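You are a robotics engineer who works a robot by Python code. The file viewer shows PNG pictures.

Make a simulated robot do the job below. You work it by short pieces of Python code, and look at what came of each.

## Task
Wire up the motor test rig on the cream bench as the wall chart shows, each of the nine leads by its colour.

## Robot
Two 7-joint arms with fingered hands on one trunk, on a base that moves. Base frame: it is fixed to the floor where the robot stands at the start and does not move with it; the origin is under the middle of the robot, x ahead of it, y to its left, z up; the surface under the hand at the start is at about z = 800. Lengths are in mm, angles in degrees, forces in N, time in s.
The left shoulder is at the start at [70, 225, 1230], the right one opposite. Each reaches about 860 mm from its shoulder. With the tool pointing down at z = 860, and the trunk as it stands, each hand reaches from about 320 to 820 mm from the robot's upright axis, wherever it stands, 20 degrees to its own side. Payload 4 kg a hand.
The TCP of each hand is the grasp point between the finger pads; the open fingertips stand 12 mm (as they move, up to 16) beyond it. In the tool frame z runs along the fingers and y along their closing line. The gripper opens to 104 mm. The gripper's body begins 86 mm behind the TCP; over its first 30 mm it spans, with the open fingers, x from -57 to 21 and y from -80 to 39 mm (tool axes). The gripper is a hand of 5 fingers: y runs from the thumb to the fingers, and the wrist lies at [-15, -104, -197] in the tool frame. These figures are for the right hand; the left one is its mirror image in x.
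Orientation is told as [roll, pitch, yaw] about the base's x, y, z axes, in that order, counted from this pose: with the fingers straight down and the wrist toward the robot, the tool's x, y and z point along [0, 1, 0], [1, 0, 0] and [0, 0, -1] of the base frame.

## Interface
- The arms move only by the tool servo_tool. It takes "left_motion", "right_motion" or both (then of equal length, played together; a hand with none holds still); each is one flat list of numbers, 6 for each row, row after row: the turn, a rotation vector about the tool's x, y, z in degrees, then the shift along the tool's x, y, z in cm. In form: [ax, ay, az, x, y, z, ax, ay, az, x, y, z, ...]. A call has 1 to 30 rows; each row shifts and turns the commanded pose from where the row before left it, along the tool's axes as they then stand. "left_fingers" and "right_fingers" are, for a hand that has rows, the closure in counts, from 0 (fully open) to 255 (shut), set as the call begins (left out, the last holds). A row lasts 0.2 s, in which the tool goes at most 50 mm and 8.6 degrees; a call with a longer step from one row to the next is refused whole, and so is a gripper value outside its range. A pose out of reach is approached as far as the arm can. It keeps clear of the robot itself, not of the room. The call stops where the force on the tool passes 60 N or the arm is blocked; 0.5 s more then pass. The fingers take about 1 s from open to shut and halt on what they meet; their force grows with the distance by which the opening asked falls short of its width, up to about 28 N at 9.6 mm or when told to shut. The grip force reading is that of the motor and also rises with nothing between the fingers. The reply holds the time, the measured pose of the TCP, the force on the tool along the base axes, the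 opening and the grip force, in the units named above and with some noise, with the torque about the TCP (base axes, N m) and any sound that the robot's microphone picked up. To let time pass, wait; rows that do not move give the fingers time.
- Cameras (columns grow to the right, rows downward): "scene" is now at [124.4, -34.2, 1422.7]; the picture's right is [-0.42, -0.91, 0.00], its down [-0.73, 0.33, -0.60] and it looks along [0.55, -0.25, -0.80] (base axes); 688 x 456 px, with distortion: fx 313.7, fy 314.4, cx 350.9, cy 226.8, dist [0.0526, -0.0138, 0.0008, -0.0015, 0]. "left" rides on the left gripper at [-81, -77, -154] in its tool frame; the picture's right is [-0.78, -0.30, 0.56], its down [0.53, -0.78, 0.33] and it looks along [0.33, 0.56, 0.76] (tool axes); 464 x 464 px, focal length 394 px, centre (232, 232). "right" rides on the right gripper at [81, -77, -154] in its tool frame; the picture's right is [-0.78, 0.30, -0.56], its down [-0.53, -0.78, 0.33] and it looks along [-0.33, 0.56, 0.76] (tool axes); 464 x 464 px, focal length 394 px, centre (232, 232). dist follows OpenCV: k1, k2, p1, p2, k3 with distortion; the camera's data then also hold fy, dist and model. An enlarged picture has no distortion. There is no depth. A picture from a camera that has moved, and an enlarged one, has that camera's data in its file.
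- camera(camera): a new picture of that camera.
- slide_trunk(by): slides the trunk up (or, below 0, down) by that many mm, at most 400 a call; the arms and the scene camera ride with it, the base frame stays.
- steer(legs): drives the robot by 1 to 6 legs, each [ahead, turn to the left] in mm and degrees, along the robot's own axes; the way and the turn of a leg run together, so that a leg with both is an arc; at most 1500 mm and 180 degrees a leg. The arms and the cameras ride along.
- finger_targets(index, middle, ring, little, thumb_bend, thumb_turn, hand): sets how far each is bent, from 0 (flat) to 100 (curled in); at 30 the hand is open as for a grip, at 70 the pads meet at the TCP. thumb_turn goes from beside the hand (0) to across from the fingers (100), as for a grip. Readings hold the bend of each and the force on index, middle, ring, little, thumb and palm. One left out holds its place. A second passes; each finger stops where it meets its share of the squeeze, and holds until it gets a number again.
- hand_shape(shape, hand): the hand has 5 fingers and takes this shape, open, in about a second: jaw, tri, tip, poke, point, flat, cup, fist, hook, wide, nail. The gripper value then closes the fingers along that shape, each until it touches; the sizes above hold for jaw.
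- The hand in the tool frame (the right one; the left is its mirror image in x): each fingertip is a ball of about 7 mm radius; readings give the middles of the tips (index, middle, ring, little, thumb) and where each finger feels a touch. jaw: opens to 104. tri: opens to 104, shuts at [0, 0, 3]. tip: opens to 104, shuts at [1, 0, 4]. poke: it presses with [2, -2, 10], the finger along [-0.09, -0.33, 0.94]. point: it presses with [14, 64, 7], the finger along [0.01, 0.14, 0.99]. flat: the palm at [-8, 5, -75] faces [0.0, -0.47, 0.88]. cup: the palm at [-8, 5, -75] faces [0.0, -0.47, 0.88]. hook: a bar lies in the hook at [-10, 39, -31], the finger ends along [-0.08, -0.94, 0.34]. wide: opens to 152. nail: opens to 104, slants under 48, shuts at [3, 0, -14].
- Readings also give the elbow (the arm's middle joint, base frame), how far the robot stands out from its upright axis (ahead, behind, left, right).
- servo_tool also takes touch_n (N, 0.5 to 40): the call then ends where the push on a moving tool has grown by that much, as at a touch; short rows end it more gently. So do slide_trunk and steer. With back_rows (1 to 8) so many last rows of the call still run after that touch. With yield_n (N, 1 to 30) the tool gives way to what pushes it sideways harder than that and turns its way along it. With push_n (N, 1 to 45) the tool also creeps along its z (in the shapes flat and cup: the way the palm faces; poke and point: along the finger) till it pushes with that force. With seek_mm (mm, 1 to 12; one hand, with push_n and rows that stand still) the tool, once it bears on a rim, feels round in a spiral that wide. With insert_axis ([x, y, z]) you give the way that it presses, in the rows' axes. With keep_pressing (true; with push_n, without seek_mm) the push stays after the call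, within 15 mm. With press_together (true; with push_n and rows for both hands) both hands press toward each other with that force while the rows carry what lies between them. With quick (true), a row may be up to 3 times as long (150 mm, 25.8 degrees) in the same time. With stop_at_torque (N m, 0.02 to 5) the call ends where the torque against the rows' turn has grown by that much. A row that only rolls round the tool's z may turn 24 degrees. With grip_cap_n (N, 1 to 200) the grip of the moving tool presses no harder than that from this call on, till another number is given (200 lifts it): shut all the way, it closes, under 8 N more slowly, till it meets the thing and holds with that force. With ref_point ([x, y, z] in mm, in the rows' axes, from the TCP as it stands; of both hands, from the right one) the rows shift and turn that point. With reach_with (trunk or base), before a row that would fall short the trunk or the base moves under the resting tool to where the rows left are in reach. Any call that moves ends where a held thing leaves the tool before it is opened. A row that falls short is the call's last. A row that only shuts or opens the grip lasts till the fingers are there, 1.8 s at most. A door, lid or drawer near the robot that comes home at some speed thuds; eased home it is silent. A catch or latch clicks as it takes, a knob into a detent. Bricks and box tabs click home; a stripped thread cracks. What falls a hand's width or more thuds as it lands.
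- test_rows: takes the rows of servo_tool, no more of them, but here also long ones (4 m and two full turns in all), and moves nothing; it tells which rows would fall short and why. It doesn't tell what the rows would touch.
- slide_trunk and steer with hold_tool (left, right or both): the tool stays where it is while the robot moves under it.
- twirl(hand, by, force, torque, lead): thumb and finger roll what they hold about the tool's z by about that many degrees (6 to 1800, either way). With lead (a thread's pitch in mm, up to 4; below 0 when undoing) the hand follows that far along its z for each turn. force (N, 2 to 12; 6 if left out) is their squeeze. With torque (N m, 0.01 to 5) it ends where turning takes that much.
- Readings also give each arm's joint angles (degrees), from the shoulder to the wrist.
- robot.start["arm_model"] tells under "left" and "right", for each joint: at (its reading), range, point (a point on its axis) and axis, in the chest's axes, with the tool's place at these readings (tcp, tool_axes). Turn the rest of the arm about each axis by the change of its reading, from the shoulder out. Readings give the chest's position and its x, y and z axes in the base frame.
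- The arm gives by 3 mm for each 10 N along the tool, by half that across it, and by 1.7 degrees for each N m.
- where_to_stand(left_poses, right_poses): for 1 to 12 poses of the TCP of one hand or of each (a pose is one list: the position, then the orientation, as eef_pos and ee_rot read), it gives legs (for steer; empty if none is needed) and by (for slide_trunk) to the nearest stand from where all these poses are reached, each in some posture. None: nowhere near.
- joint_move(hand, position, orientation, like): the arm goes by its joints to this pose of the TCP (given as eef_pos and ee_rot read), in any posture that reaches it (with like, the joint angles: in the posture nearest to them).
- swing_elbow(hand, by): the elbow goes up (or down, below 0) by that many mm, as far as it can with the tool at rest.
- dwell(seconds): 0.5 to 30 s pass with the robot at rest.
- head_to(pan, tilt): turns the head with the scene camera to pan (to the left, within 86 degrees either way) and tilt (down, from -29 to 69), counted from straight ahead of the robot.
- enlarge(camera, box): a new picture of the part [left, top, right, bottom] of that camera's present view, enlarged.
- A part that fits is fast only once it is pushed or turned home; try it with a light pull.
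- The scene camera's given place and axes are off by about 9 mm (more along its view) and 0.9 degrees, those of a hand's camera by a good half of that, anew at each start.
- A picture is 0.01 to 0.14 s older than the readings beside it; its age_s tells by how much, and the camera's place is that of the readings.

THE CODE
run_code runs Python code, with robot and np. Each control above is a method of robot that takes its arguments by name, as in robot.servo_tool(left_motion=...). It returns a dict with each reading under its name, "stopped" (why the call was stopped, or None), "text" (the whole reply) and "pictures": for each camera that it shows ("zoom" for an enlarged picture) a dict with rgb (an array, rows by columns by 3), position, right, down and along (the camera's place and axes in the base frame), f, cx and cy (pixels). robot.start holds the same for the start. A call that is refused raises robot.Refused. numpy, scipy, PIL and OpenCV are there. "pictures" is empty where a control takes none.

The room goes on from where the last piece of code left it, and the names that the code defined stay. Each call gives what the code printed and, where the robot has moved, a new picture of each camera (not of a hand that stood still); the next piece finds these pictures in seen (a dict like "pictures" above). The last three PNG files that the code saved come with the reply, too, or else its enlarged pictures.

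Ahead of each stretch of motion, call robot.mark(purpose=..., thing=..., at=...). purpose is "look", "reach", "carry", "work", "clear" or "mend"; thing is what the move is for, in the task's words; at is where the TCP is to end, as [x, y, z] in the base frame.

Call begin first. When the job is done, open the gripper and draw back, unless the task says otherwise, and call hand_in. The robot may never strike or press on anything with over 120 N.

Request:
begin()

```text
The code runs in /workdir/runs/start0.
time: 0.0
left_eef_pos: [438.5, 52.6, 1243.2]
left_ee_rot: [0.0, 0.1, 0.0]
left_ft_force: [0.4, -0.3, 0.4]
left_ft_torque: [-0.02, 0.0, 0.0]
left_finger_gap: 103.3
left_grip_force: 0.1
left_shape: jaw
left_bend: [30.0, 30.0, 30.0, 30.0, 30.0, 97.0]
left_finger forces: [0.0, 0.1, 0.0, 0.1, 0.0, 0.0]
left_fingertips: [[-5.7, 58.1, 3.1], [11.1, 58.8, 4.2], [27.5, 59.6, -1.1], [43.4, 57.4, -19.1], [0.8, -59.2, 2.0]]
left_joint angles: [112.5, 27.9, -72.1, 116.0, 83.0, -105.3, 85.2]
left_elbow: [343.6, 361.4, 1352.0]
right_eef_pos: [485.9, -323.0, 1205.4]
right_ee_rot: [0.0, -0.1, 0.0]
right_ft_force: [-0.2, 0.4, -0.9]
right_ft_torque: [-0.01, 0.03, 0.01]
right_finger_gap: 103.6
right_grip_force: 0.1
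right_shape: jaw
right_bend: [30.0, 30.0, 30.0, 30.0, 30.0, 97.0]
right_finger forces: [0.0, 0.0, 0.0, 0.0, 0.0, 0.0]
right_fingertips: [[6.0, 57.7, 2.8], [-11.0, 59.0, 4.0], [-28.5, 59.8, 0.5], [-42.6, 57.1, -18.7], [0.5, -58.6, 2.1]]
right_joint angles: [72.8, 62.8, -33.0, 116.0, -107.5, 104.5, -140.7]
right_elbow: [229.1, -514.8, 1198.4]
trunk travel left (down, up): [-725.0, 215.0]
robot x, y, heading: [1.2, -1.9, -0.1]
stands out: [562.0, 270.0, 432.0, 593.0]
chest position: [-0.5, -0.6, 1230.4]
chest axes: [[1.0, 0.0, -0.0002], [0.0, 1.0, 0.0001], [0.0002, -0.0001, 1.0]]
head pan, tilt: [-24.7, 53.1]
at 0 s; pictures: scene, right, left
```

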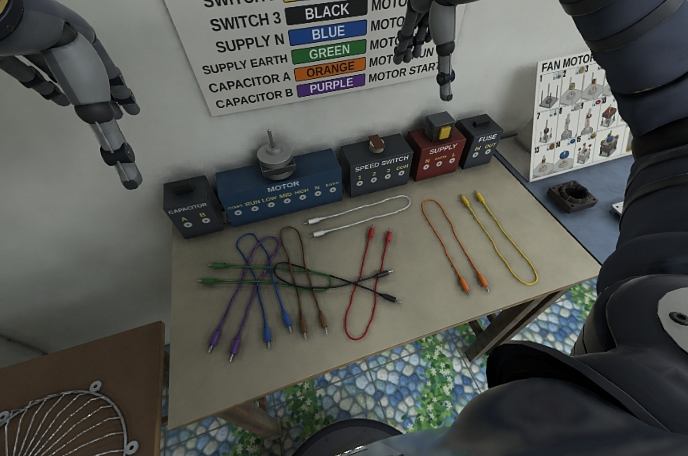

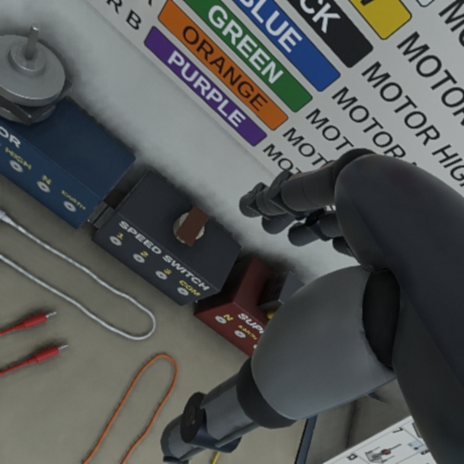

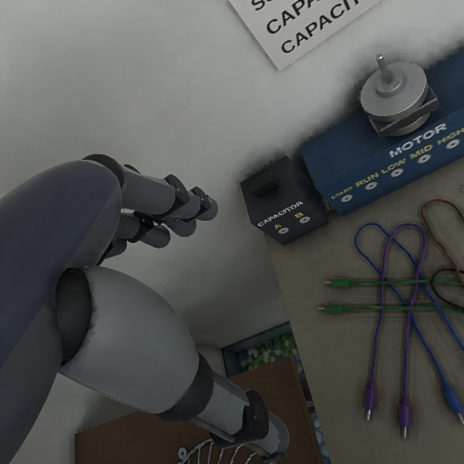

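```python
import json
from PIL import Image
print({k:v for k,v in robot.start.items() if k not in ('pictures','text')})
S0=robot.start['pictures']['scene']
print({k:v for k,v in S0.items() if k!='rgb'})
z1=robot.enlarge(camera='scene',box=[155,100,345,260])
z2=robot.enlarge(camera='scene',box=[330,95,520,245])
z3=robot.enlarge(camera='scene',box=[185,210,415,375])
print({k:(v if k!='rgb' else v.shape) for k,v in z1['pictures']['zoom'].items()})
```

```text
{'stopped': None, 'time': 0.0, 'left_eef_pos': [438.5, 52.6, 1243.2], 'left_ee_rot': [0.0, 0.1, 0.0], 'left_ft_force': [0.4, -0.3, 0.4], 'left_ft_torque': [-0.02, 0.0, 0.0], 'left_finger_gap': 103.3, 'left_grip_force': 0.1, 'left_shape': 'jaw', 'left_bend': [30.0, 30.0, 30.0, 30.0, 30.0, 97.0], 'left_finger forces': [0.0, 0.1, 0.0, 0.1, 0.0, 0.0], 'left_fingertips': [[-5.7, 58.1, 3.1], [11.1, 58.8, 4.2], [27.5, 59.6, -1.1], [43.4, 57.4, -19.1], [0.8, -59.2, 2.0]], 'left_joint angles': [112.5, 27.9, -72.1, 116.0, 83.0, -105.3, 85.2], 'left_elbow': [343.6, 361.4, 1352.0], 'right_eef_pos': [485.9, -323.0, 1205.4], 'right_ee_rot': [0.0, -0.1, 0.0], 'right_ft_force': [-0.2, 0.4, -0.9], 'right_ft_torque': [-0.01, 0.03, 0.01], 'right_finger_gap': 103.6, 'right_grip_force': 0.1, 'right_shape': 'jaw', 'right_bend': [30.0, 30.0, 30.0, 30.0, 30.0, 97.0], 'right_finger forces': [0.0, 0.0, 0.0, 0.0, 0.0, 0.0], 'right_fingertips': [[6.0, 57.7, 2.8], [-11.0, 59.0, 4.0], [-28.5, 59.8, 0.5], [-42.6, 57.1, -18.7], [0.5, -58.6, 2.1]], 'right_joint angles': [72.8, 62.8, -33.0, 116.0, -107.5, 104.5, -140.7], 'right_elbow': [229.1, -514.8, 1198.4], 'trunk travel left (down, up)': [-725.0, 215.0], 'robot x, y, heading': [1.2, -1.9, -0.1], 'stands out': [562.0, 270.0, 432.0, 593.0], 'chest position': [-0.5, -0.6, 1230.4], 'chest axes': [[1.0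, 0.0, -0.0002], [0.0, 1.0, 0.0001], [0.0002, -0.0001, 1.0]], 'head pan, tilt': [-24.7, 53.1], 'arm_model': {'left': {'at': [112.49, 27.91, -72.11, 115.96, 83.0, -105.31, 85.17], 'range': [[-66.0, 170.0], [-23.0, 147.0], [-147.0, 147.0], [2.0, 144.0], [-164.0, 164.0], [-115.0, 115.0], [-172.0, 172.0]], 'point': [[69.8, 155.1, 0.1], [69.8, 225.1, 0.1], [150.6, 271.5, 33.5], [345.1, 362.8, 120.7], [353.1, 268.5, 156.6], [333.5, 65.9, 211.5], [366.6, 65.9, 167.6]], 'axis': [[0.0, -1.0, 0.0001], [-0.3827, 0.0001, 0.9239], [-0.8164, -0.4681, -0.3381], [0.497, -0.2716, -0.8241], [0.0932, 0.961, -0.2605], [-0.7958, -0.0854, -0.5996], [-0.6018, 0.0001, 0.7987]], 'slides': [False, False, False, False, False, False, False], 'tcp': [437.9, 50.9, 14.3], 'tool_axes': [[-0.0008, 1.0, -0.0007], [1.0, 0.0008, -0.0001], [-0.0001, -0.0007, -1.0]]}, 'right': {'at': [72.77, 62.79, -33.02, 116.0, -107.51, 104.47, -140.67], 'range': [[-66.0, 170.0], [-23.0, 147.0], [-147.0, 147.0], [2.0, 144.0], [-164.0, 164.0], [-115.0, 115.0], [-172.0, 172.0]], 'point': [[69.8, -154.9, 0.1], [69.8, -224.9, 0.1], [113.0, -312.9, -13.3], [228.1, -513.4, -31.4], [286.6, -466.3, 36.5], [381.0, -336.9, 173.5], [414.1, -336.9, 129.6]], 'axis': [[0.0, -1.0, 0.0001], [-0.296, -0.0001, -0.9552], [0.4367, -0.8894, -0.1352], [-0.551, -0.3833, 0.7412], [0.4476, 0.6139, 0.6502], [-0.5058, 0.7734, -0.382], [0.6021, -0.0006, -0.7984]], 'slides': [False, False, False, False, False, False, False], 'tcp': [485.5, -322.0, -23.7], 'tool_axes': [[0.0003, 1.0, -0.0005], [1.0, -0.0003, 0.0004], [0.0004, -0.0005, -1.0]]}}}
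{'position': array([ 124.4,  -34.2, 1422.7]), 'right': array([-0.4177, -0.9086,  0.    ]), 'down': array([-0.7269,  0.3342, -0.6   ]), 'along': array([ 0.5452, -0.2506, -0.8   ]), 'f': 313.7, 'cx': 350.9, 'cy': 226.8, 'fy': 314.4, 'dist': array([ 0.0526, -0.0138,  0.0008, -0.0015,  0.    ]), 'model': 'radial', 'age_s': 0.137}
{'position': array([ 124.4,  -34.2, 1422.7]), 'right': array([-0.4177, -0.9086,  0.    ]), 'down': array([-0.7269,  0.3342, -0.6   ]), 'along': array([ 0.5452, -0.2506, -0.8   ]), 'f': 894.0, 'cx': 625.5, 'cy': 357.9, 'age_s': 0.137, 'rgb': (452, 688, 3)}
at 0 s; pictures: 002_zoom.png, 003_zoom.png, 004_zoom.png
```

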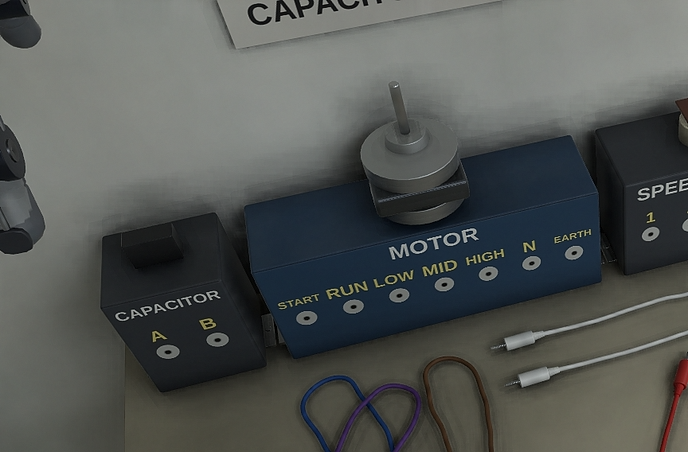

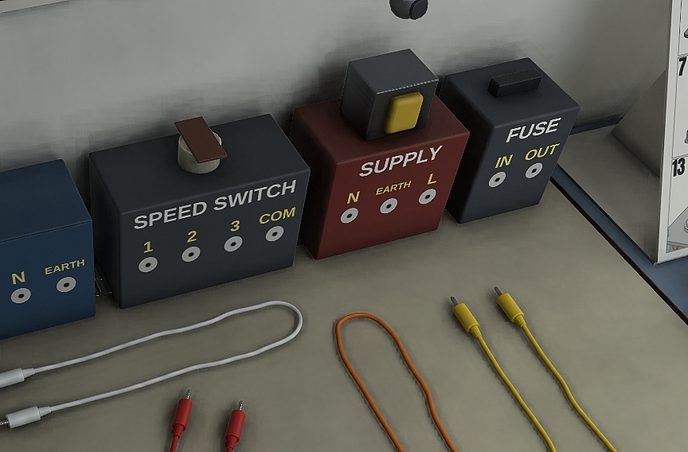

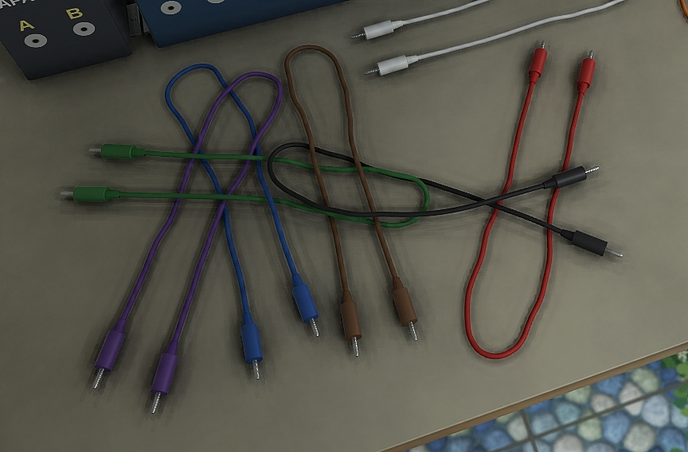

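```python
Z0=[z1['pictures']['zoom'],z2['pictures']['zoom'],z3['pictures']['zoom']]
# keep high-res tiles of the start view
T0=[]
for y0 in range(90,400,70):
    for x0 in range(150,600,100):
        T0.append(robot.enlarge(camera='scene',box=[x0,y0,x0+114,y0+76])['pictures']['zoom'])
robot.mark(purpose='look',thing='wall chart',at=[485.9,-323.0,1205.4])
r=robot.head_to(pan=-17,tilt=22)
print(r['text'])
```

```text
time: 1.4
left_eef_pos: [438.5, 52.5, 1243.2]
left_ee_rot: [0.0, 0.1, 0.0]
left_ft_force: [0.8, -0.1, 0.1]
left_ft_torque: [0.02, -0.01, 0.03]
left_finger_gap: 103.3
left_grip_force: 0.0
left_shape: jaw
left_bend: [30.0, 30.0, 30.0, 30.0, 30.0, 97.0]
left_finger forces: [0.1, 0.0, 0.1, 0.1, 0.0, 0.0]
left_fingertips: [[-5.7, 58.1, 3.1], [11.1, 58.8, 4.2], [27.5, 59.6, -1.1], [43.4, 57.4, -19.1], [0.8, -59.2, 2.0]]
left_joint angles: [112.5, 27.9, -72.1, 116.0, 83.0, -105.3, 85.2]
left_elbow: [343.6, 361.4, 1352.0]
right_eef_pos: [485.9, -323.0, 1205.4]
right_ee_rot: [0.0, -0.1, 0.0]
right_ft_force: [-0.5, 0.3, -0.6]
right_ft_torque: [-0.01, 0.0, 0.0]
right_finger_gap: 103.6
right_grip_force: 0.1
right_shape: jaw
right_bend: [30.0, 30.0, 30.0, 30.0, 30.0, 97.0]
right_finger forces: [0.0, 0.1, 0.0, 0.0, 0.1, 0.1]
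right_fingertips: [[6.0, 57.7, 2.8], [-11.0, 59.0, 4.0], [-28.5, 59.8, 0.5], [-42.6, 57.1, -18.7], [0.5, -58.6, 2.1]]
right_joint angles: [72.8, 62.8, -33.0, 116.0, -107.5, 104.5, -140.7]
right_elbow: [229.1, -514.8, 1198.4]
trunk travel left (down, up): [-725.0, 215.0]
robot x, y, heading: [1.2, -1.9, -0.1]
stands out: [562.0, 270.0, 432.0, 593.0]
chest position: [-0.5, -0.7, 1230.4]
chest axes: [[1.0, 0.0, -0.0002], [0.0, 1.0, 0.0001], [0.0002, -0.0001, 1.0]]
head pan, tilt: [-17.1, 21.9]
at 1 s; pictures: scene, 027_zoom.png, 028_zoom.png, 029_zoom.png
```

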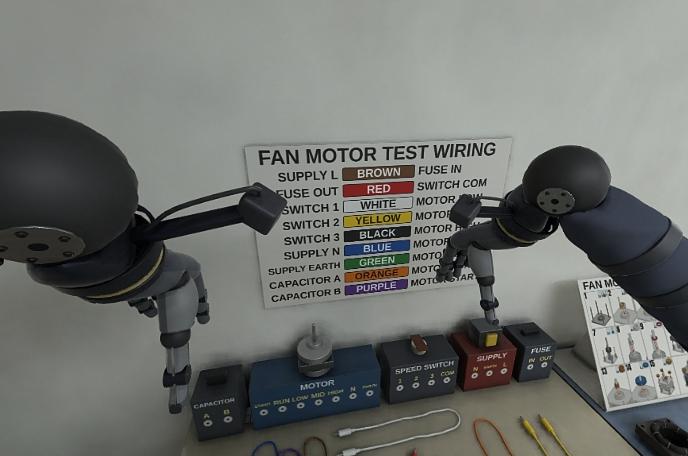

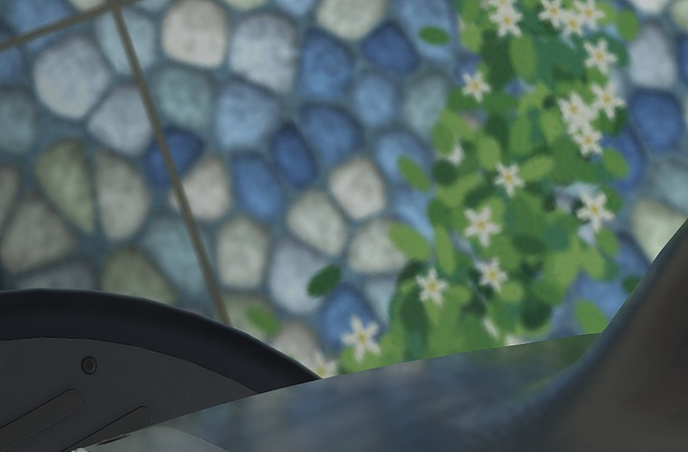

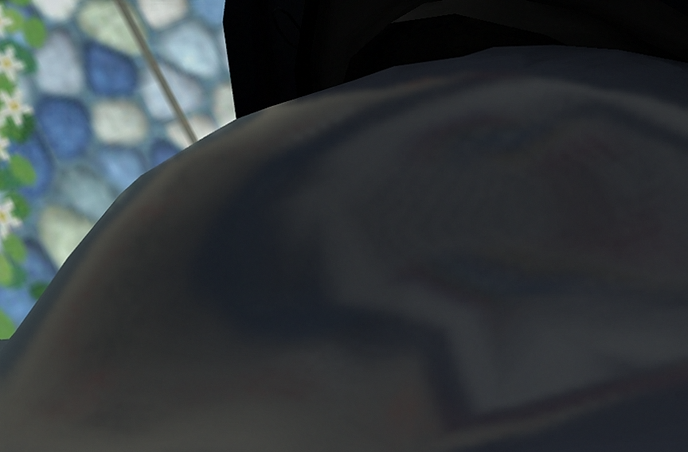

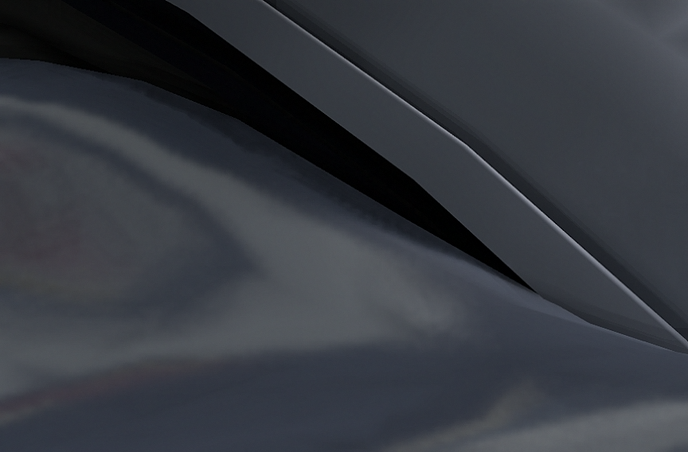

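```python
S1=seen['scene']
print({k:v for k,v in S1.items() if k!='rgb'})
T1=[]
for (x0,y0) in [(180,370),(250,360),(310,360),(370,335),(450,320),(320,380),(440,380)]:
    T1.append(robot.enlarge(camera='scene',box=[x0,y0,x0+114,y0+76])['pictures']['zoom'])
a=robot.enlarge(camera='scene',box=[240,130,520,315])
b=robot.enlarge(camera='right',box=[200,0,464,264])
R0=robot.camera(camera='right')['pictures']['right']
L0=robot.camera(camera='left')['pictures']['left']
Image.fromarray(a['pictures']['zoom']['rgb']).save('a.png')
Image.fromarray(b['pictures']['zoom']['rgb']).save('b.png')
for p in (R0,L0): print({k:v for k,v in p.items() if k!='rgb'})
```

```text
{'position': array([ 150.3,  -30.9, 1474.7]), 'right': array([-2.940e-01, -9.558e-01, -1.000e-04]), 'down': array([-0.3574,  0.11  , -0.9274]), 'along': array([ 0.8865, -0.2727, -0.374 ]), 'f': 313.7, 'cx': 350.9, 'cy': 226.8, 'fy': 314.4, 'dist': array([ 0.0526, -0.0138,  0.0008, -0.0015,  0.    ]), 'model': 'radial', 'age_s': 0.127}
{'position': array([ 408.6, -241.3, 1359.5]), 'right': array([ 0.2961, -0.7754,  0.5578]), 'down': array([-0.7763, -0.5355, -0.3324]), 'along': array([ 0.5564, -0.3346, -0.7605]), 'f': 393.9, 'cx': 232.0, 'cy': 232.0, 'age_s': 0.129}
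{'position': array([ 361.1,  -28.9, 1399.2]), 'right': array([-0.2953, -0.7771, -0.5558]), 'down': array([-0.7771,  0.5339, -0.3333]), 'along': array([ 0.5557,  0.3335, -0.7615]), 'f': 393.9, 'cx': 232.0, 'cy': 232.0, 'age_s': 0.108}
at 1 s; pictures: a.png, b.png
```

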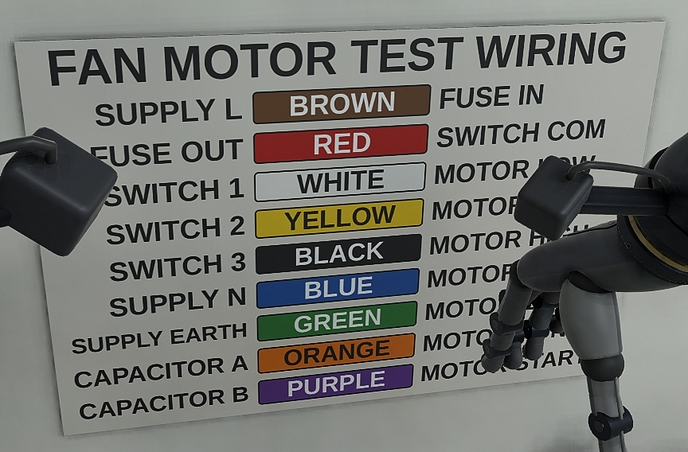

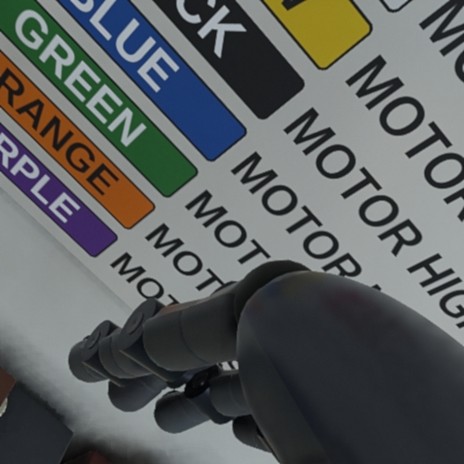

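```python
import cv2, pickle
from scipy.spatial.transform import Rotation as Rot
from scipy.optimize import least_squares
np.set_printoptions(precision=1,suppress=True,linewidth=160)
def ray(p,u,v):
    fy=p.get('fy',p['f'])
    x=(u-p['cx'])/p['f']; y=(v-p['cy'])/fy
    if 'dist' in p and p['dist'] is not None:
        K=np.array([[p['f'],0,p['cx']],[0,fy,p['cy']],[0,0,1]])
        x,y=cv2.undistortPoints(np.array([[[u,v]]],float),K,np.array(p['dist'],float)).ravel()
    d=x*np.array(p['right'])+y*np.array(p['down'])+np.array(p['along'])
    return np.array(p['position'],float),d/np.linalg.norm(d)
def proj(p,X):
    X=np.atleast_2d(np.array(X,float))-np.array(p['position'])
    c=np.stack([X@p['right'],X@p['down'],X@p['along']],1)
    fy=p.get('fy',p['f'])
    K=np.array([[p['f'],0,p['cx']],[0,fy,p['cy']],[0,0,1]])
    d=np.array(p['dist'],float) if p.get('dist') is not None else np.zeros(5)
    return cv2.projectPoints(c.reshape(-1,1,3),np.zeros(3),np.zeros(3),K,d)[0].reshape(-1,2)
def onplane(p,u,v,val,ax=2):
    o,d=ray(p,u,v); return o+d*(val-o[ax])/d[ax]
def tri(obs):
    A=np.zeros((3,3));b=np.zeros(3);rs=[]
    for p,u,v in obs:
        o,d=ray(p,u,v);M=np.eye(3)-np.outer(d,d);A+=M;b+=M@o;rs.append((o,M))
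    X=np.linalg.solve(A,b)
    return X,[round(float(np.linalg.norm(M@(X-o))),1) for o,M in rs]
def zoom(cam,box): return robot.enlarge(camera=cam,box=[int(round(b)) for b in box])['pictures']['zoom']
def save(p,n): Image.fromarray(p['rgb'] if isinstance(p,dict) else p).save(n)
RZ=[zoom('right',[0,130,130,260]),zoom('right',[90,200,220,330]),zoom('right',[170,260,300,390]),zoom('right',[0,270,130,400])]
LZ=[zoom('left',[240,150,370,280]),zoom('left',[334,100,464,230]),zoom('left',[300,240,430,370]),zoom('left',[334,334,464,464])]
save(np.vstack([np.hstack([RZ[0]['rgb'],RZ[1]['rgb']]),np.hstack([RZ[2]['rgb'],RZ[3]['rgb']])]),'a.png')
save(np.vstack([np.hstack([LZ[0]['rgb'],LZ[1]['rgb']]),np.hstack([LZ[2]['rgb'],LZ[3]['rgb']])]),'b.png')
print(RZ[0]['rgb'].shape)
```

```text
(464, 464, 3)
at 1 s; pictures: a.png, b.png
```

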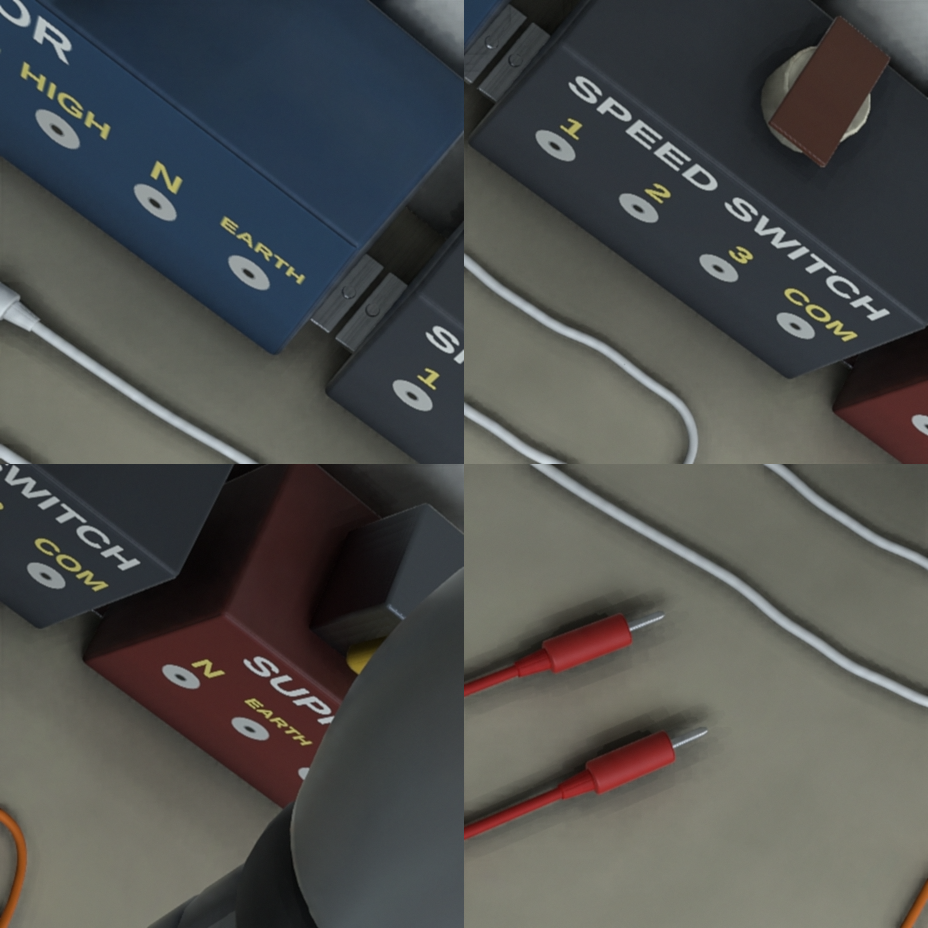

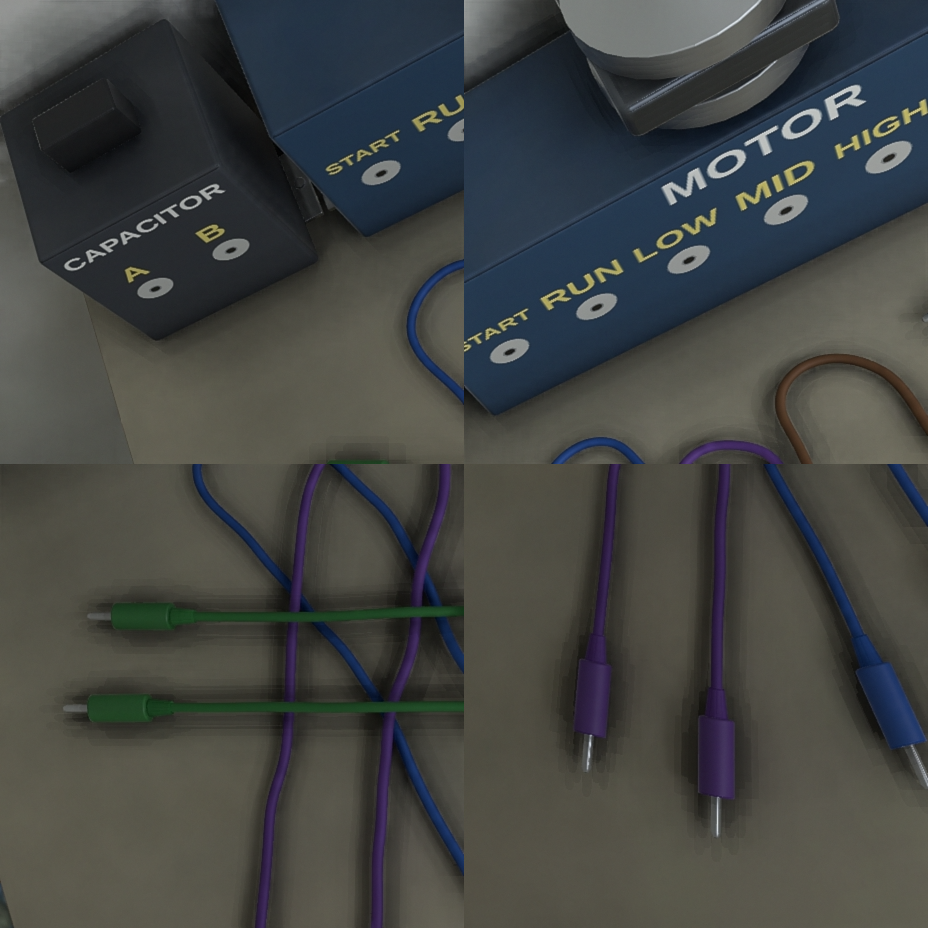

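```python
from scipy import ndimage as ndi
def ringc(p,u,v,r=26,dbg=False):
    im=p['rgb'].astype(float); g=im.min(2)
    h,w=g.shape
    x0,x1=max(0,int(u-r)),min(w,int(u+r+1)); y0,y1=max(0,int(v-r)),min(h,int(v+r+1))
    s=g[y0:y1,x0:x1]
    yy,xx=np.mgrid[y0:y1,x0:x1]
    near=(xx-u)**2+(yy-v)**2<(r*0.45)**2
    hi=np.percentile(s[near],85); lo=np.percentile(s,20)
    m=ndi.binary_fill_holes(s>(hi+lo)/2)
    lab,n=ndi.label(m)
    if n==0: return None
    c=np.bincount(lab[near],minlength=n+1); c[0]=0
    k=c.argmax(); mm=lab==k
    return np.array([xx[mm].mean(),yy[mm].mean()]),int(mm.sum())
names=['cA','cB','START','RUN','LOW','MID','HIGH','mN','mE','s1','s2','s3','COM','sN','sE','sL','IN','OUT']
obs={n:[] for n in names}
def add(n,p,u,v,r=26):
    c,a=ringc(p,u,v,r); obs[n].append((p,c[0],c[1])); 
    if np.hypot(c[0]-u,c[1]-v)>2.5: print('off',n,c,u,v,a)
for n,uv in dict(cA=(168,352),cB=(217,340),START=(306,318),RUN=(353,306),LOW=(399,295),MID=(444,284),HIGH=(488,273),mN=(531,263),mE=(574,253)).items(): add(n,Z0[0],*uv,16)
for n,uv in dict(s1=(148,264),s2=(191,254),s3=(233,243),COM=(274,233),sN=(349,215),sE=(389,205),sL=(427,196),IN=(497,179),OUT=(533,170)).items(): add(n,Z0[1],*uv,16)
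for n,uv in dict(HIGH=(57,129),mN=(155,202),mE=(249,272)).items(): add(n,RZ[0],*uv,30)
for n,uv in dict(s1=(555-464,145),s2=(638-464,207),s3=(718-464,268),COM=(795-464,325)).items(): add(n,RZ[1],*uv,30)
for n,uv in dict(sN=(181,676-464),sE=(250,728-464)).items(): add(n,RZ[2],*uv,28)
for n,uv in dict(cA=(155,288),cB=(231,249)).items(): add(n,LZ[0],*uv,28)
for n,uv in dict(START=(509-464,351),RUN=(596-464,306),LOW=(688-464,259),MID=(786-464,209),HIGH=(888-464,157)).items(): add(n,LZ[1],*uv,30)
for n in names:
    if len(obs[n])>1: print(n,*tri(obs[n]))
print('red1',*tri([(Z0[2],543,41),(RZ[3],664-464,615-464)]))
print('red2',*tri([(Z0[2],592,51),(RZ[3],708-464,731-464)]))
print('pur1',*tri([(Z0[2],95,389),(LZ[3],586-464,771-464)]))
print('pur2',*tri([(Z0[2],154,413),(LZ[3],716-464,837-464)]))
print('gr1',*tri([(Z0[2],89,151),(LZ[2],87,616-464)]))
print('gr2',*tri([(Z0[2],60,195),(LZ[2],63,709-464)]))
```

```text
cA [755.5 143.4 766.8] [2.4, 2.4]
cB [750.   98.3 767.1] [1.4, 1.4]
START [737.8  14.9 770.9] [0.6, 0.6]
RUN [730.6 -29.7 773.6] [1.6, 1.6]
LOW [722.4 -73.9 778.1] [2.5, 2.5]
MID [ 714.1 -117.5  782.5] [3.4, 3.4]
HIGH [ 683.3 -150.9  821.5] [7.5, 6.3, 6.7]
mN [ 685.1 -190.   809. ] [4.9, 4.9]
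mE [ 683.  -232.7  805.2] [3.9, 3.9]
s1 [ 678.6 -313.2  799.1] [2.1, 2.1]
s2 [ 676.  -357.1  795.8] [0.9, 0.9]
s3 [ 672.6 -401.2  793.9] [0.2, 0.2]
COM [ 669.1 -445.4  792.1] [1.3, 1.3]
sN [ 661.  -526.3  791.3] [3.3, 3.3]
sE [ 655.8 -569.1  792.2] [4.4, 4.4]
red1 [ 555.3 -295.4  764.1] [0.4, 0.4]
red2 [ 524.  -331.6  766. ] [0.2, 0.2]
pur1 [408.1 149.9 763.9] [3.5, 3.5]
pur2 [371.1 113.  769.9] [3.5, 3.5]
gr1 [636.8 125.6 732.1] [2.3, 2.3]
gr2 [598.2 155.4 738.2] [2.9, 2.9]
at 1 s; pictures: none, as the robot has not moved
```

```python
save(np.vstack([np.hstack([T1[0]['rgb'],T1[2]['rgb']]),np.hstack([T1[3]['rgb'],T1[4]['rgb']])]),'a.png')
# rectified top view from the saved start tiles
def topview(pics,z,xr=(220,800),yr=(-800,260),s=1.4,cor=None):
    xs=np.arange(xr[1],xr[0],-1/s); ys=np.arange(yr[1],yr[0],-1/s)
    Y,X=np.meshgrid(ys,xs); P=np.stack([X,Y,np.full_like(X,z)],-1).reshape(-1,3)
    out=np.zeros(X.shape+(3,),np.uint8)
    for p in pics:
        q=cor(p) if cor else p
        D=P-q['position']; c=np.stack([D@q['right'],D@q['down'],D@q['along']],1)
        x=c[:,0]/c[:,2];y=c[:,1]/c[:,2]
        if q.get('dist') is not None:
            k1,k2,p1,p2,_=q['dist'];r2=x*x+y*y;ra=1+k1*r2+k2*r2*r2
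            x,y=x*ra+2*p1*x*y+p2*(r2+2*x*x),y*ra+p1*(r2+2*y*y)+2*p2*x*y
        u=(x*q['f']+q['cx']).reshape(X.shape).astype(np.float32);v=(y*q.get('fy',q['f'])+q['cy']).reshape(X.shape).astype(np.float32)
        h,w=p['rgb'].shape[:2]
        m=(u>1)&(u<w-2)&(v>1)&(v<h-5)&(c[:,2].reshape(X.shape)>0)
        out[m]=cv2.remap(p['rgb'],u,v,cv2.INTER_LINEAR)[m]
    return out
tv=topview([S0]+T0,775)
save(np.clip(tv*1.4,0,255).astype(np.uint8),'b.png'); print(tv.shape, T1[0]['rgb'].shape)
```

```text
(812, 1484, 3) (452, 688, 3)
at 1 s; pictures: a.png, b.png
```

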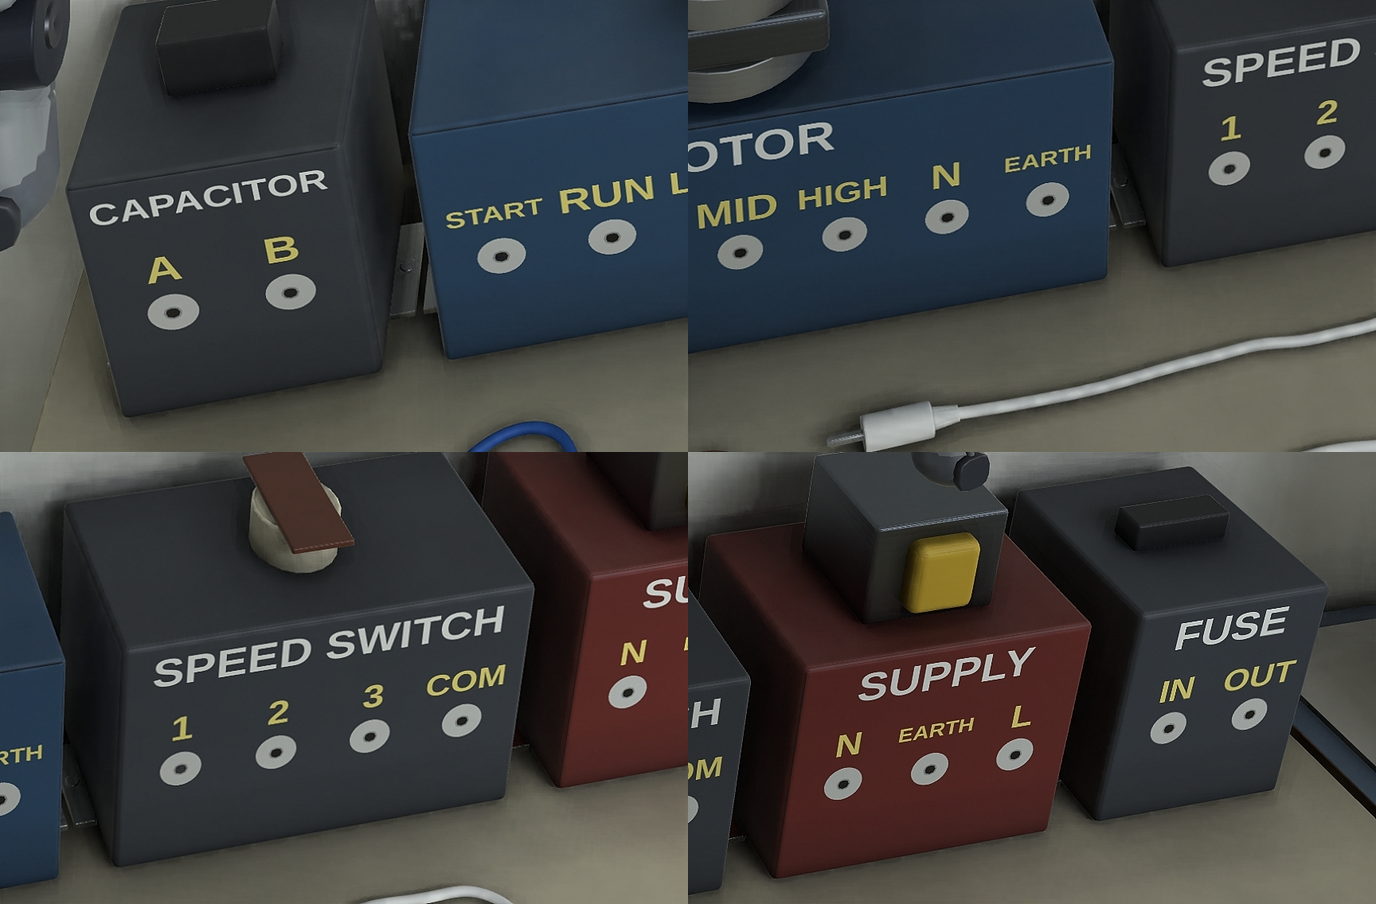

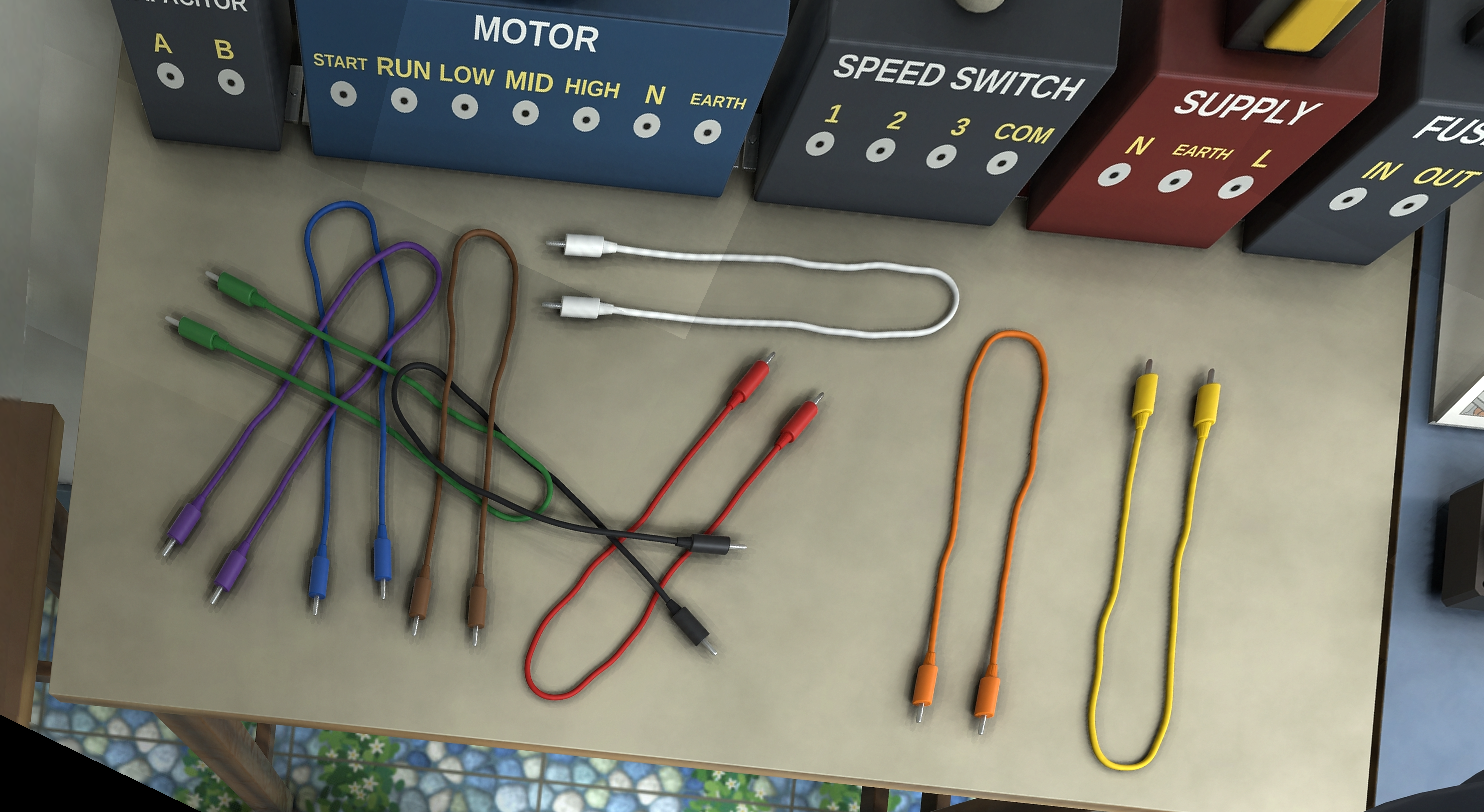

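```python
for n,uv in dict(cA=(173,312),cB=(290,292),START=(501,256),RUN=(612,237)).items(): add(n,T1[0],*uv,34)
for n,uv in dict(MID=(740-688,252),HIGH=(844-688,234),mN=(946-688,217),mE=(1047-688,199),s1=(1229-688,168),s2=(1324-688,152)).items(): add(n,T1[2],*uv,32)
for n,uv in dict(s3=(369,736-452),COM=(461,720-452),sN=(627,692-452)).items(): add(n,T1[3],*uv,30)
for n,uv in dict(sE=(929-688,768-452),sL=(1014-688,754-452),IN=(1168-688,727-452),OUT=(1248-688,714-452)).items(): add(n,T1[4],*uv,28)
for p in Z0+T0+T1+[S0,S1]: p['cam']='scene'
for p in RZ+[R0]: p['cam']='right'
for p in LZ+[L0]: p['cam']='left'
tips={'red1':[(Z0[2],543,41),(RZ[3],664-464,615-464)],'red2':[(Z0[2],592,51),(RZ[3],708-464,731-464)],
'pur1':[(Z0[2],95,389),(LZ[3],586-464,771-464)],'pur2':[(Z0[2],154,413),(LZ[3],716-464,837-464)],
'gr1':[(Z0[2],89,151),(LZ[2],87,616-464)],'gr2':[(Z0[2],60,195),(LZ[2],63,709-464)],
'wh1':[(Z0[0],490,348),(T1[2],828-688,443)]}
CE={'scene':np.zeros(6),'left':np.zeros(6),'right':np.zeros(6)}
def cor(p,ce=None):
    e=(ce or CE)[p['cam']]
    Rm=np.stack([p['right'],p['down'],p['along']],1)
    q=dict(p); q['position']=p['position']+Rm@e[:3]
    R2=Rm@Rot.from_rotvec(np.radians(e[3:])).as_matrix()
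    q['right'],q['down'],q['along']=R2.T
    return q
slot=dict(cA=(0,0),cB=(1,0),START=(1,1),RUN=(2,1),LOW=(3,1),MID=(4,1),HIGH=(5,1),mN=(6,1),mE=(7,1),s1=(7,2),s2=(8,2),s3=(9,2),COM=(10,2),sN=(10,3),sE=(11,3),sL=(12,3),IN=(12,4),OUT=(13,4))
def sockpos(n,g):
    x0,y0,z0,h,sp,gap=g; a,b=slot[n]; t=a*sp+b*gap
    h=np.radians(h); return np.array([x0+t*np.sin(h),y0-t*np.cos(h),z0])
def angres(p,X,u,v):
    o,d=ray(p,u,v); e=X-o; e=e/np.linalg.norm(e); c=np.cross(d,e); return np.degrees(np.array([c@p['right'],c@p['down']]))
tn=list(tips)
def res(x):
    ce={'scene':x[0:6],'left':x[6:12],'right':x[12:18]}; g=x[18:24]; zt=x[24]; r=[]
    r+=list(x[0:6]/[4,4,8,.55,.55,.55]); r+=list(x[6:12]/[2.5,2.5,4,.3,.3,.3]); r+=list(x[12:18]/[2.5,2.5,4,.3,.3,.3])
    for n in names:
        for p,u,v in obs[n]: r+=list(angres(cor(p,ce),sockpos(n,g),u,v)/0.03)
    for i,n in enumerate(tn):
        X=np.array([x[25+2*i],x[26+2*i],zt])
        for p,u,v in tips[n]: r+=list(angres(cor(p,ce),X,u,v)/0.07)
    return np.array(r)
x0=np.r_[np.zeros(18),730,140,810,-6,42,78,770,np.concatenate([onplane(*tips[n][0],770)[:2] for n in tn])]
sol=least_squares(res,x0); x=sol.x
cov=np.linalg.inv(sol.jac.T@sol.jac); sd=np.sqrt(np.diag(cov))
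np.set_printoptions(precision=2)
print(x[:18].reshape(3,6)); print(x[18:25],sd[18:25]); print(np.sqrt(np.mean(sol.fun[18:]**2)),np.abs(sol.fun).max())
CE={'scene':x[0:6],'left':x[6:12],'right':x[12:18]}; G=x[18:24].copy(); ZT=x[24]
for n in names: print(n,sockpos(n,G))
```

```text
[[  1.24   0.19 -12.61   1.15  -0.01   0.59]
 [  2.04   0.04   1.35  -0.12   0.11  -0.33]
 [ -2.21   0.07   3.49  -0.16  -0.    -0.04]]
[700.52 120.15 850.88  -6.42  39.95  73.99 804.14] [4.85 2.21 5.69 0.07 0.31 0.59 6.05]
0.1976543510694919 2.0827221029258625
cA [700.52 120.15 850.88]
cB [696.05  80.45 850.88]
START [687.78   6.93 850.88]
RUN [683.31 -32.77 850.88]
LOW [678.84 -72.47 850.88]
MID [ 674.37 -112.18  850.88]
HIGH [ 669.91 -151.88  850.88]
mN [ 665.44 -191.58  850.88]
mE [ 660.97 -231.28  850.88]
s1 [ 652.7  -304.8   850.88]
s2 [ 648.23 -344.5   850.88]
s3 [ 643.77 -384.21  850.88]
COM [ 639.3  -423.91  850.88]
sN [ 631.03 -497.43  850.88]
sE [ 626.56 -537.13  850.88]
sL [ 622.09 -576.83  850.88]
IN [ 613.82 -650.36  850.88]
OUT [ 609.35 -690.06  850.88]
at 1 s; pictures: none, as the robot has not moved
```

```python
def res2(x): return np.r_[res(x),(x[22]-40)/0.03,(x[23]-74)/0.1]
sol=least_squares(res2,x); x=sol.x
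sd=np.sqrt(np.diag(np.linalg.inv(sol.jac.T@sol.jac)))
print(x[:18].reshape(3,6)); print(x[18:25],sd[18:25])
CE={'scene':x[0:6],'left':x[6:12],'right':x[12:18]}; G=x[18:24].copy(); ZT=x[24]
hd=np.radians(G[3]); NRM=np.array([np.cos(hd),np.sin(hd),0]); 
def onface(p,u,v,off=0):
    o,d=ray(cor(p),u,v); return o+d*((G[:3]-o)@NRM+off)/(d@NRM)
print('cap top',onface(T1[0],68,190),'bottom',onface(T1[0],124,417))
print('motor top',onface(T1[2],1113-688,64),'bottom',onface(T1[2],1105-688,277))
print('sw top',onface(T1[3],128,650-452),'bottom',onface(T1[3],117,866-452))
print('sup top',onface(T1[4],805-688,672-452),'bottom',onface(T1[4],778-688,878-452))
print('ring',onface(T1[0],148,314),onface(T1[0],199,310),'hole',onface(T1[0],166,313),onface(T1[0],180,312))
print('shaft top',tri([(cor(Z0[0]),394,85),(cor(L0),380,57),(cor(R0),35,29)]))
for off in (15,25,35): print('button box top',off,onface(T1[4],878-688,529-452,off),onface(T1[4],866-688,622-452,off))
tv=topview([S0]+T0,ZT,xr=(230,720),yr=(-330,200),s=2.6,cor=cor)
save(np.clip(tv*1.5,0,255).astype(np.uint8),'a.png')
tv=topview([S0]+T0,ZT,xr=(200,690),yr=(-760,-230),s=2.6,cor=cor)
save(np.clip(tv*1.3,0,255).astype(np.uint8),'b.png')
```

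```text
[[  1.28   0.18 -12.53   1.14  -0.01   0.59]
 [  2.03   0.03   1.6   -0.12   0.12  -0.33]
 [ -2.16   0.11   3.87  -0.16  -0.    -0.04]]
[701.01 120.27 850.2   -6.42  40.    74.01 803.43] [1.58 1.95 1.79 0.07 0.03 0.09 2.14]
cap top [703.69 144.11 914.2 ] bottom [703.73 144.48 802.81]
motor top [ 658.62 -256.22  913.15] bottom [ 658.69 -255.59  803.06]
sw top [ 655.79 -281.27  915.24] bottom [ 655.85 -280.78  803.17]
sup top [ 634.27 -472.48  913.98] bottom [ 634.02 -474.64  802.59]
ring [701.94 128.54 850.97] [700.05 111.78 848.7 ] hole [701.28 122.68 849.97] [700.76 118.08 849.3 ]
shaft top (array([ 714.43, -117.44, 1028.68]), [0.7, 0.7, 1.3])
button box top 15 [ 645.39 -507.72  967.34] [ 645.22 -509.26  919.96]
button box top 25 [ 654.49 -516.32  958.15] [ 654.31 -517.89  909.92]
button box top 35 [ 663.58 -524.92  948.96] [ 663.4  -526.52  899.89]
at 1 s; pictures: a.png, b.png
```

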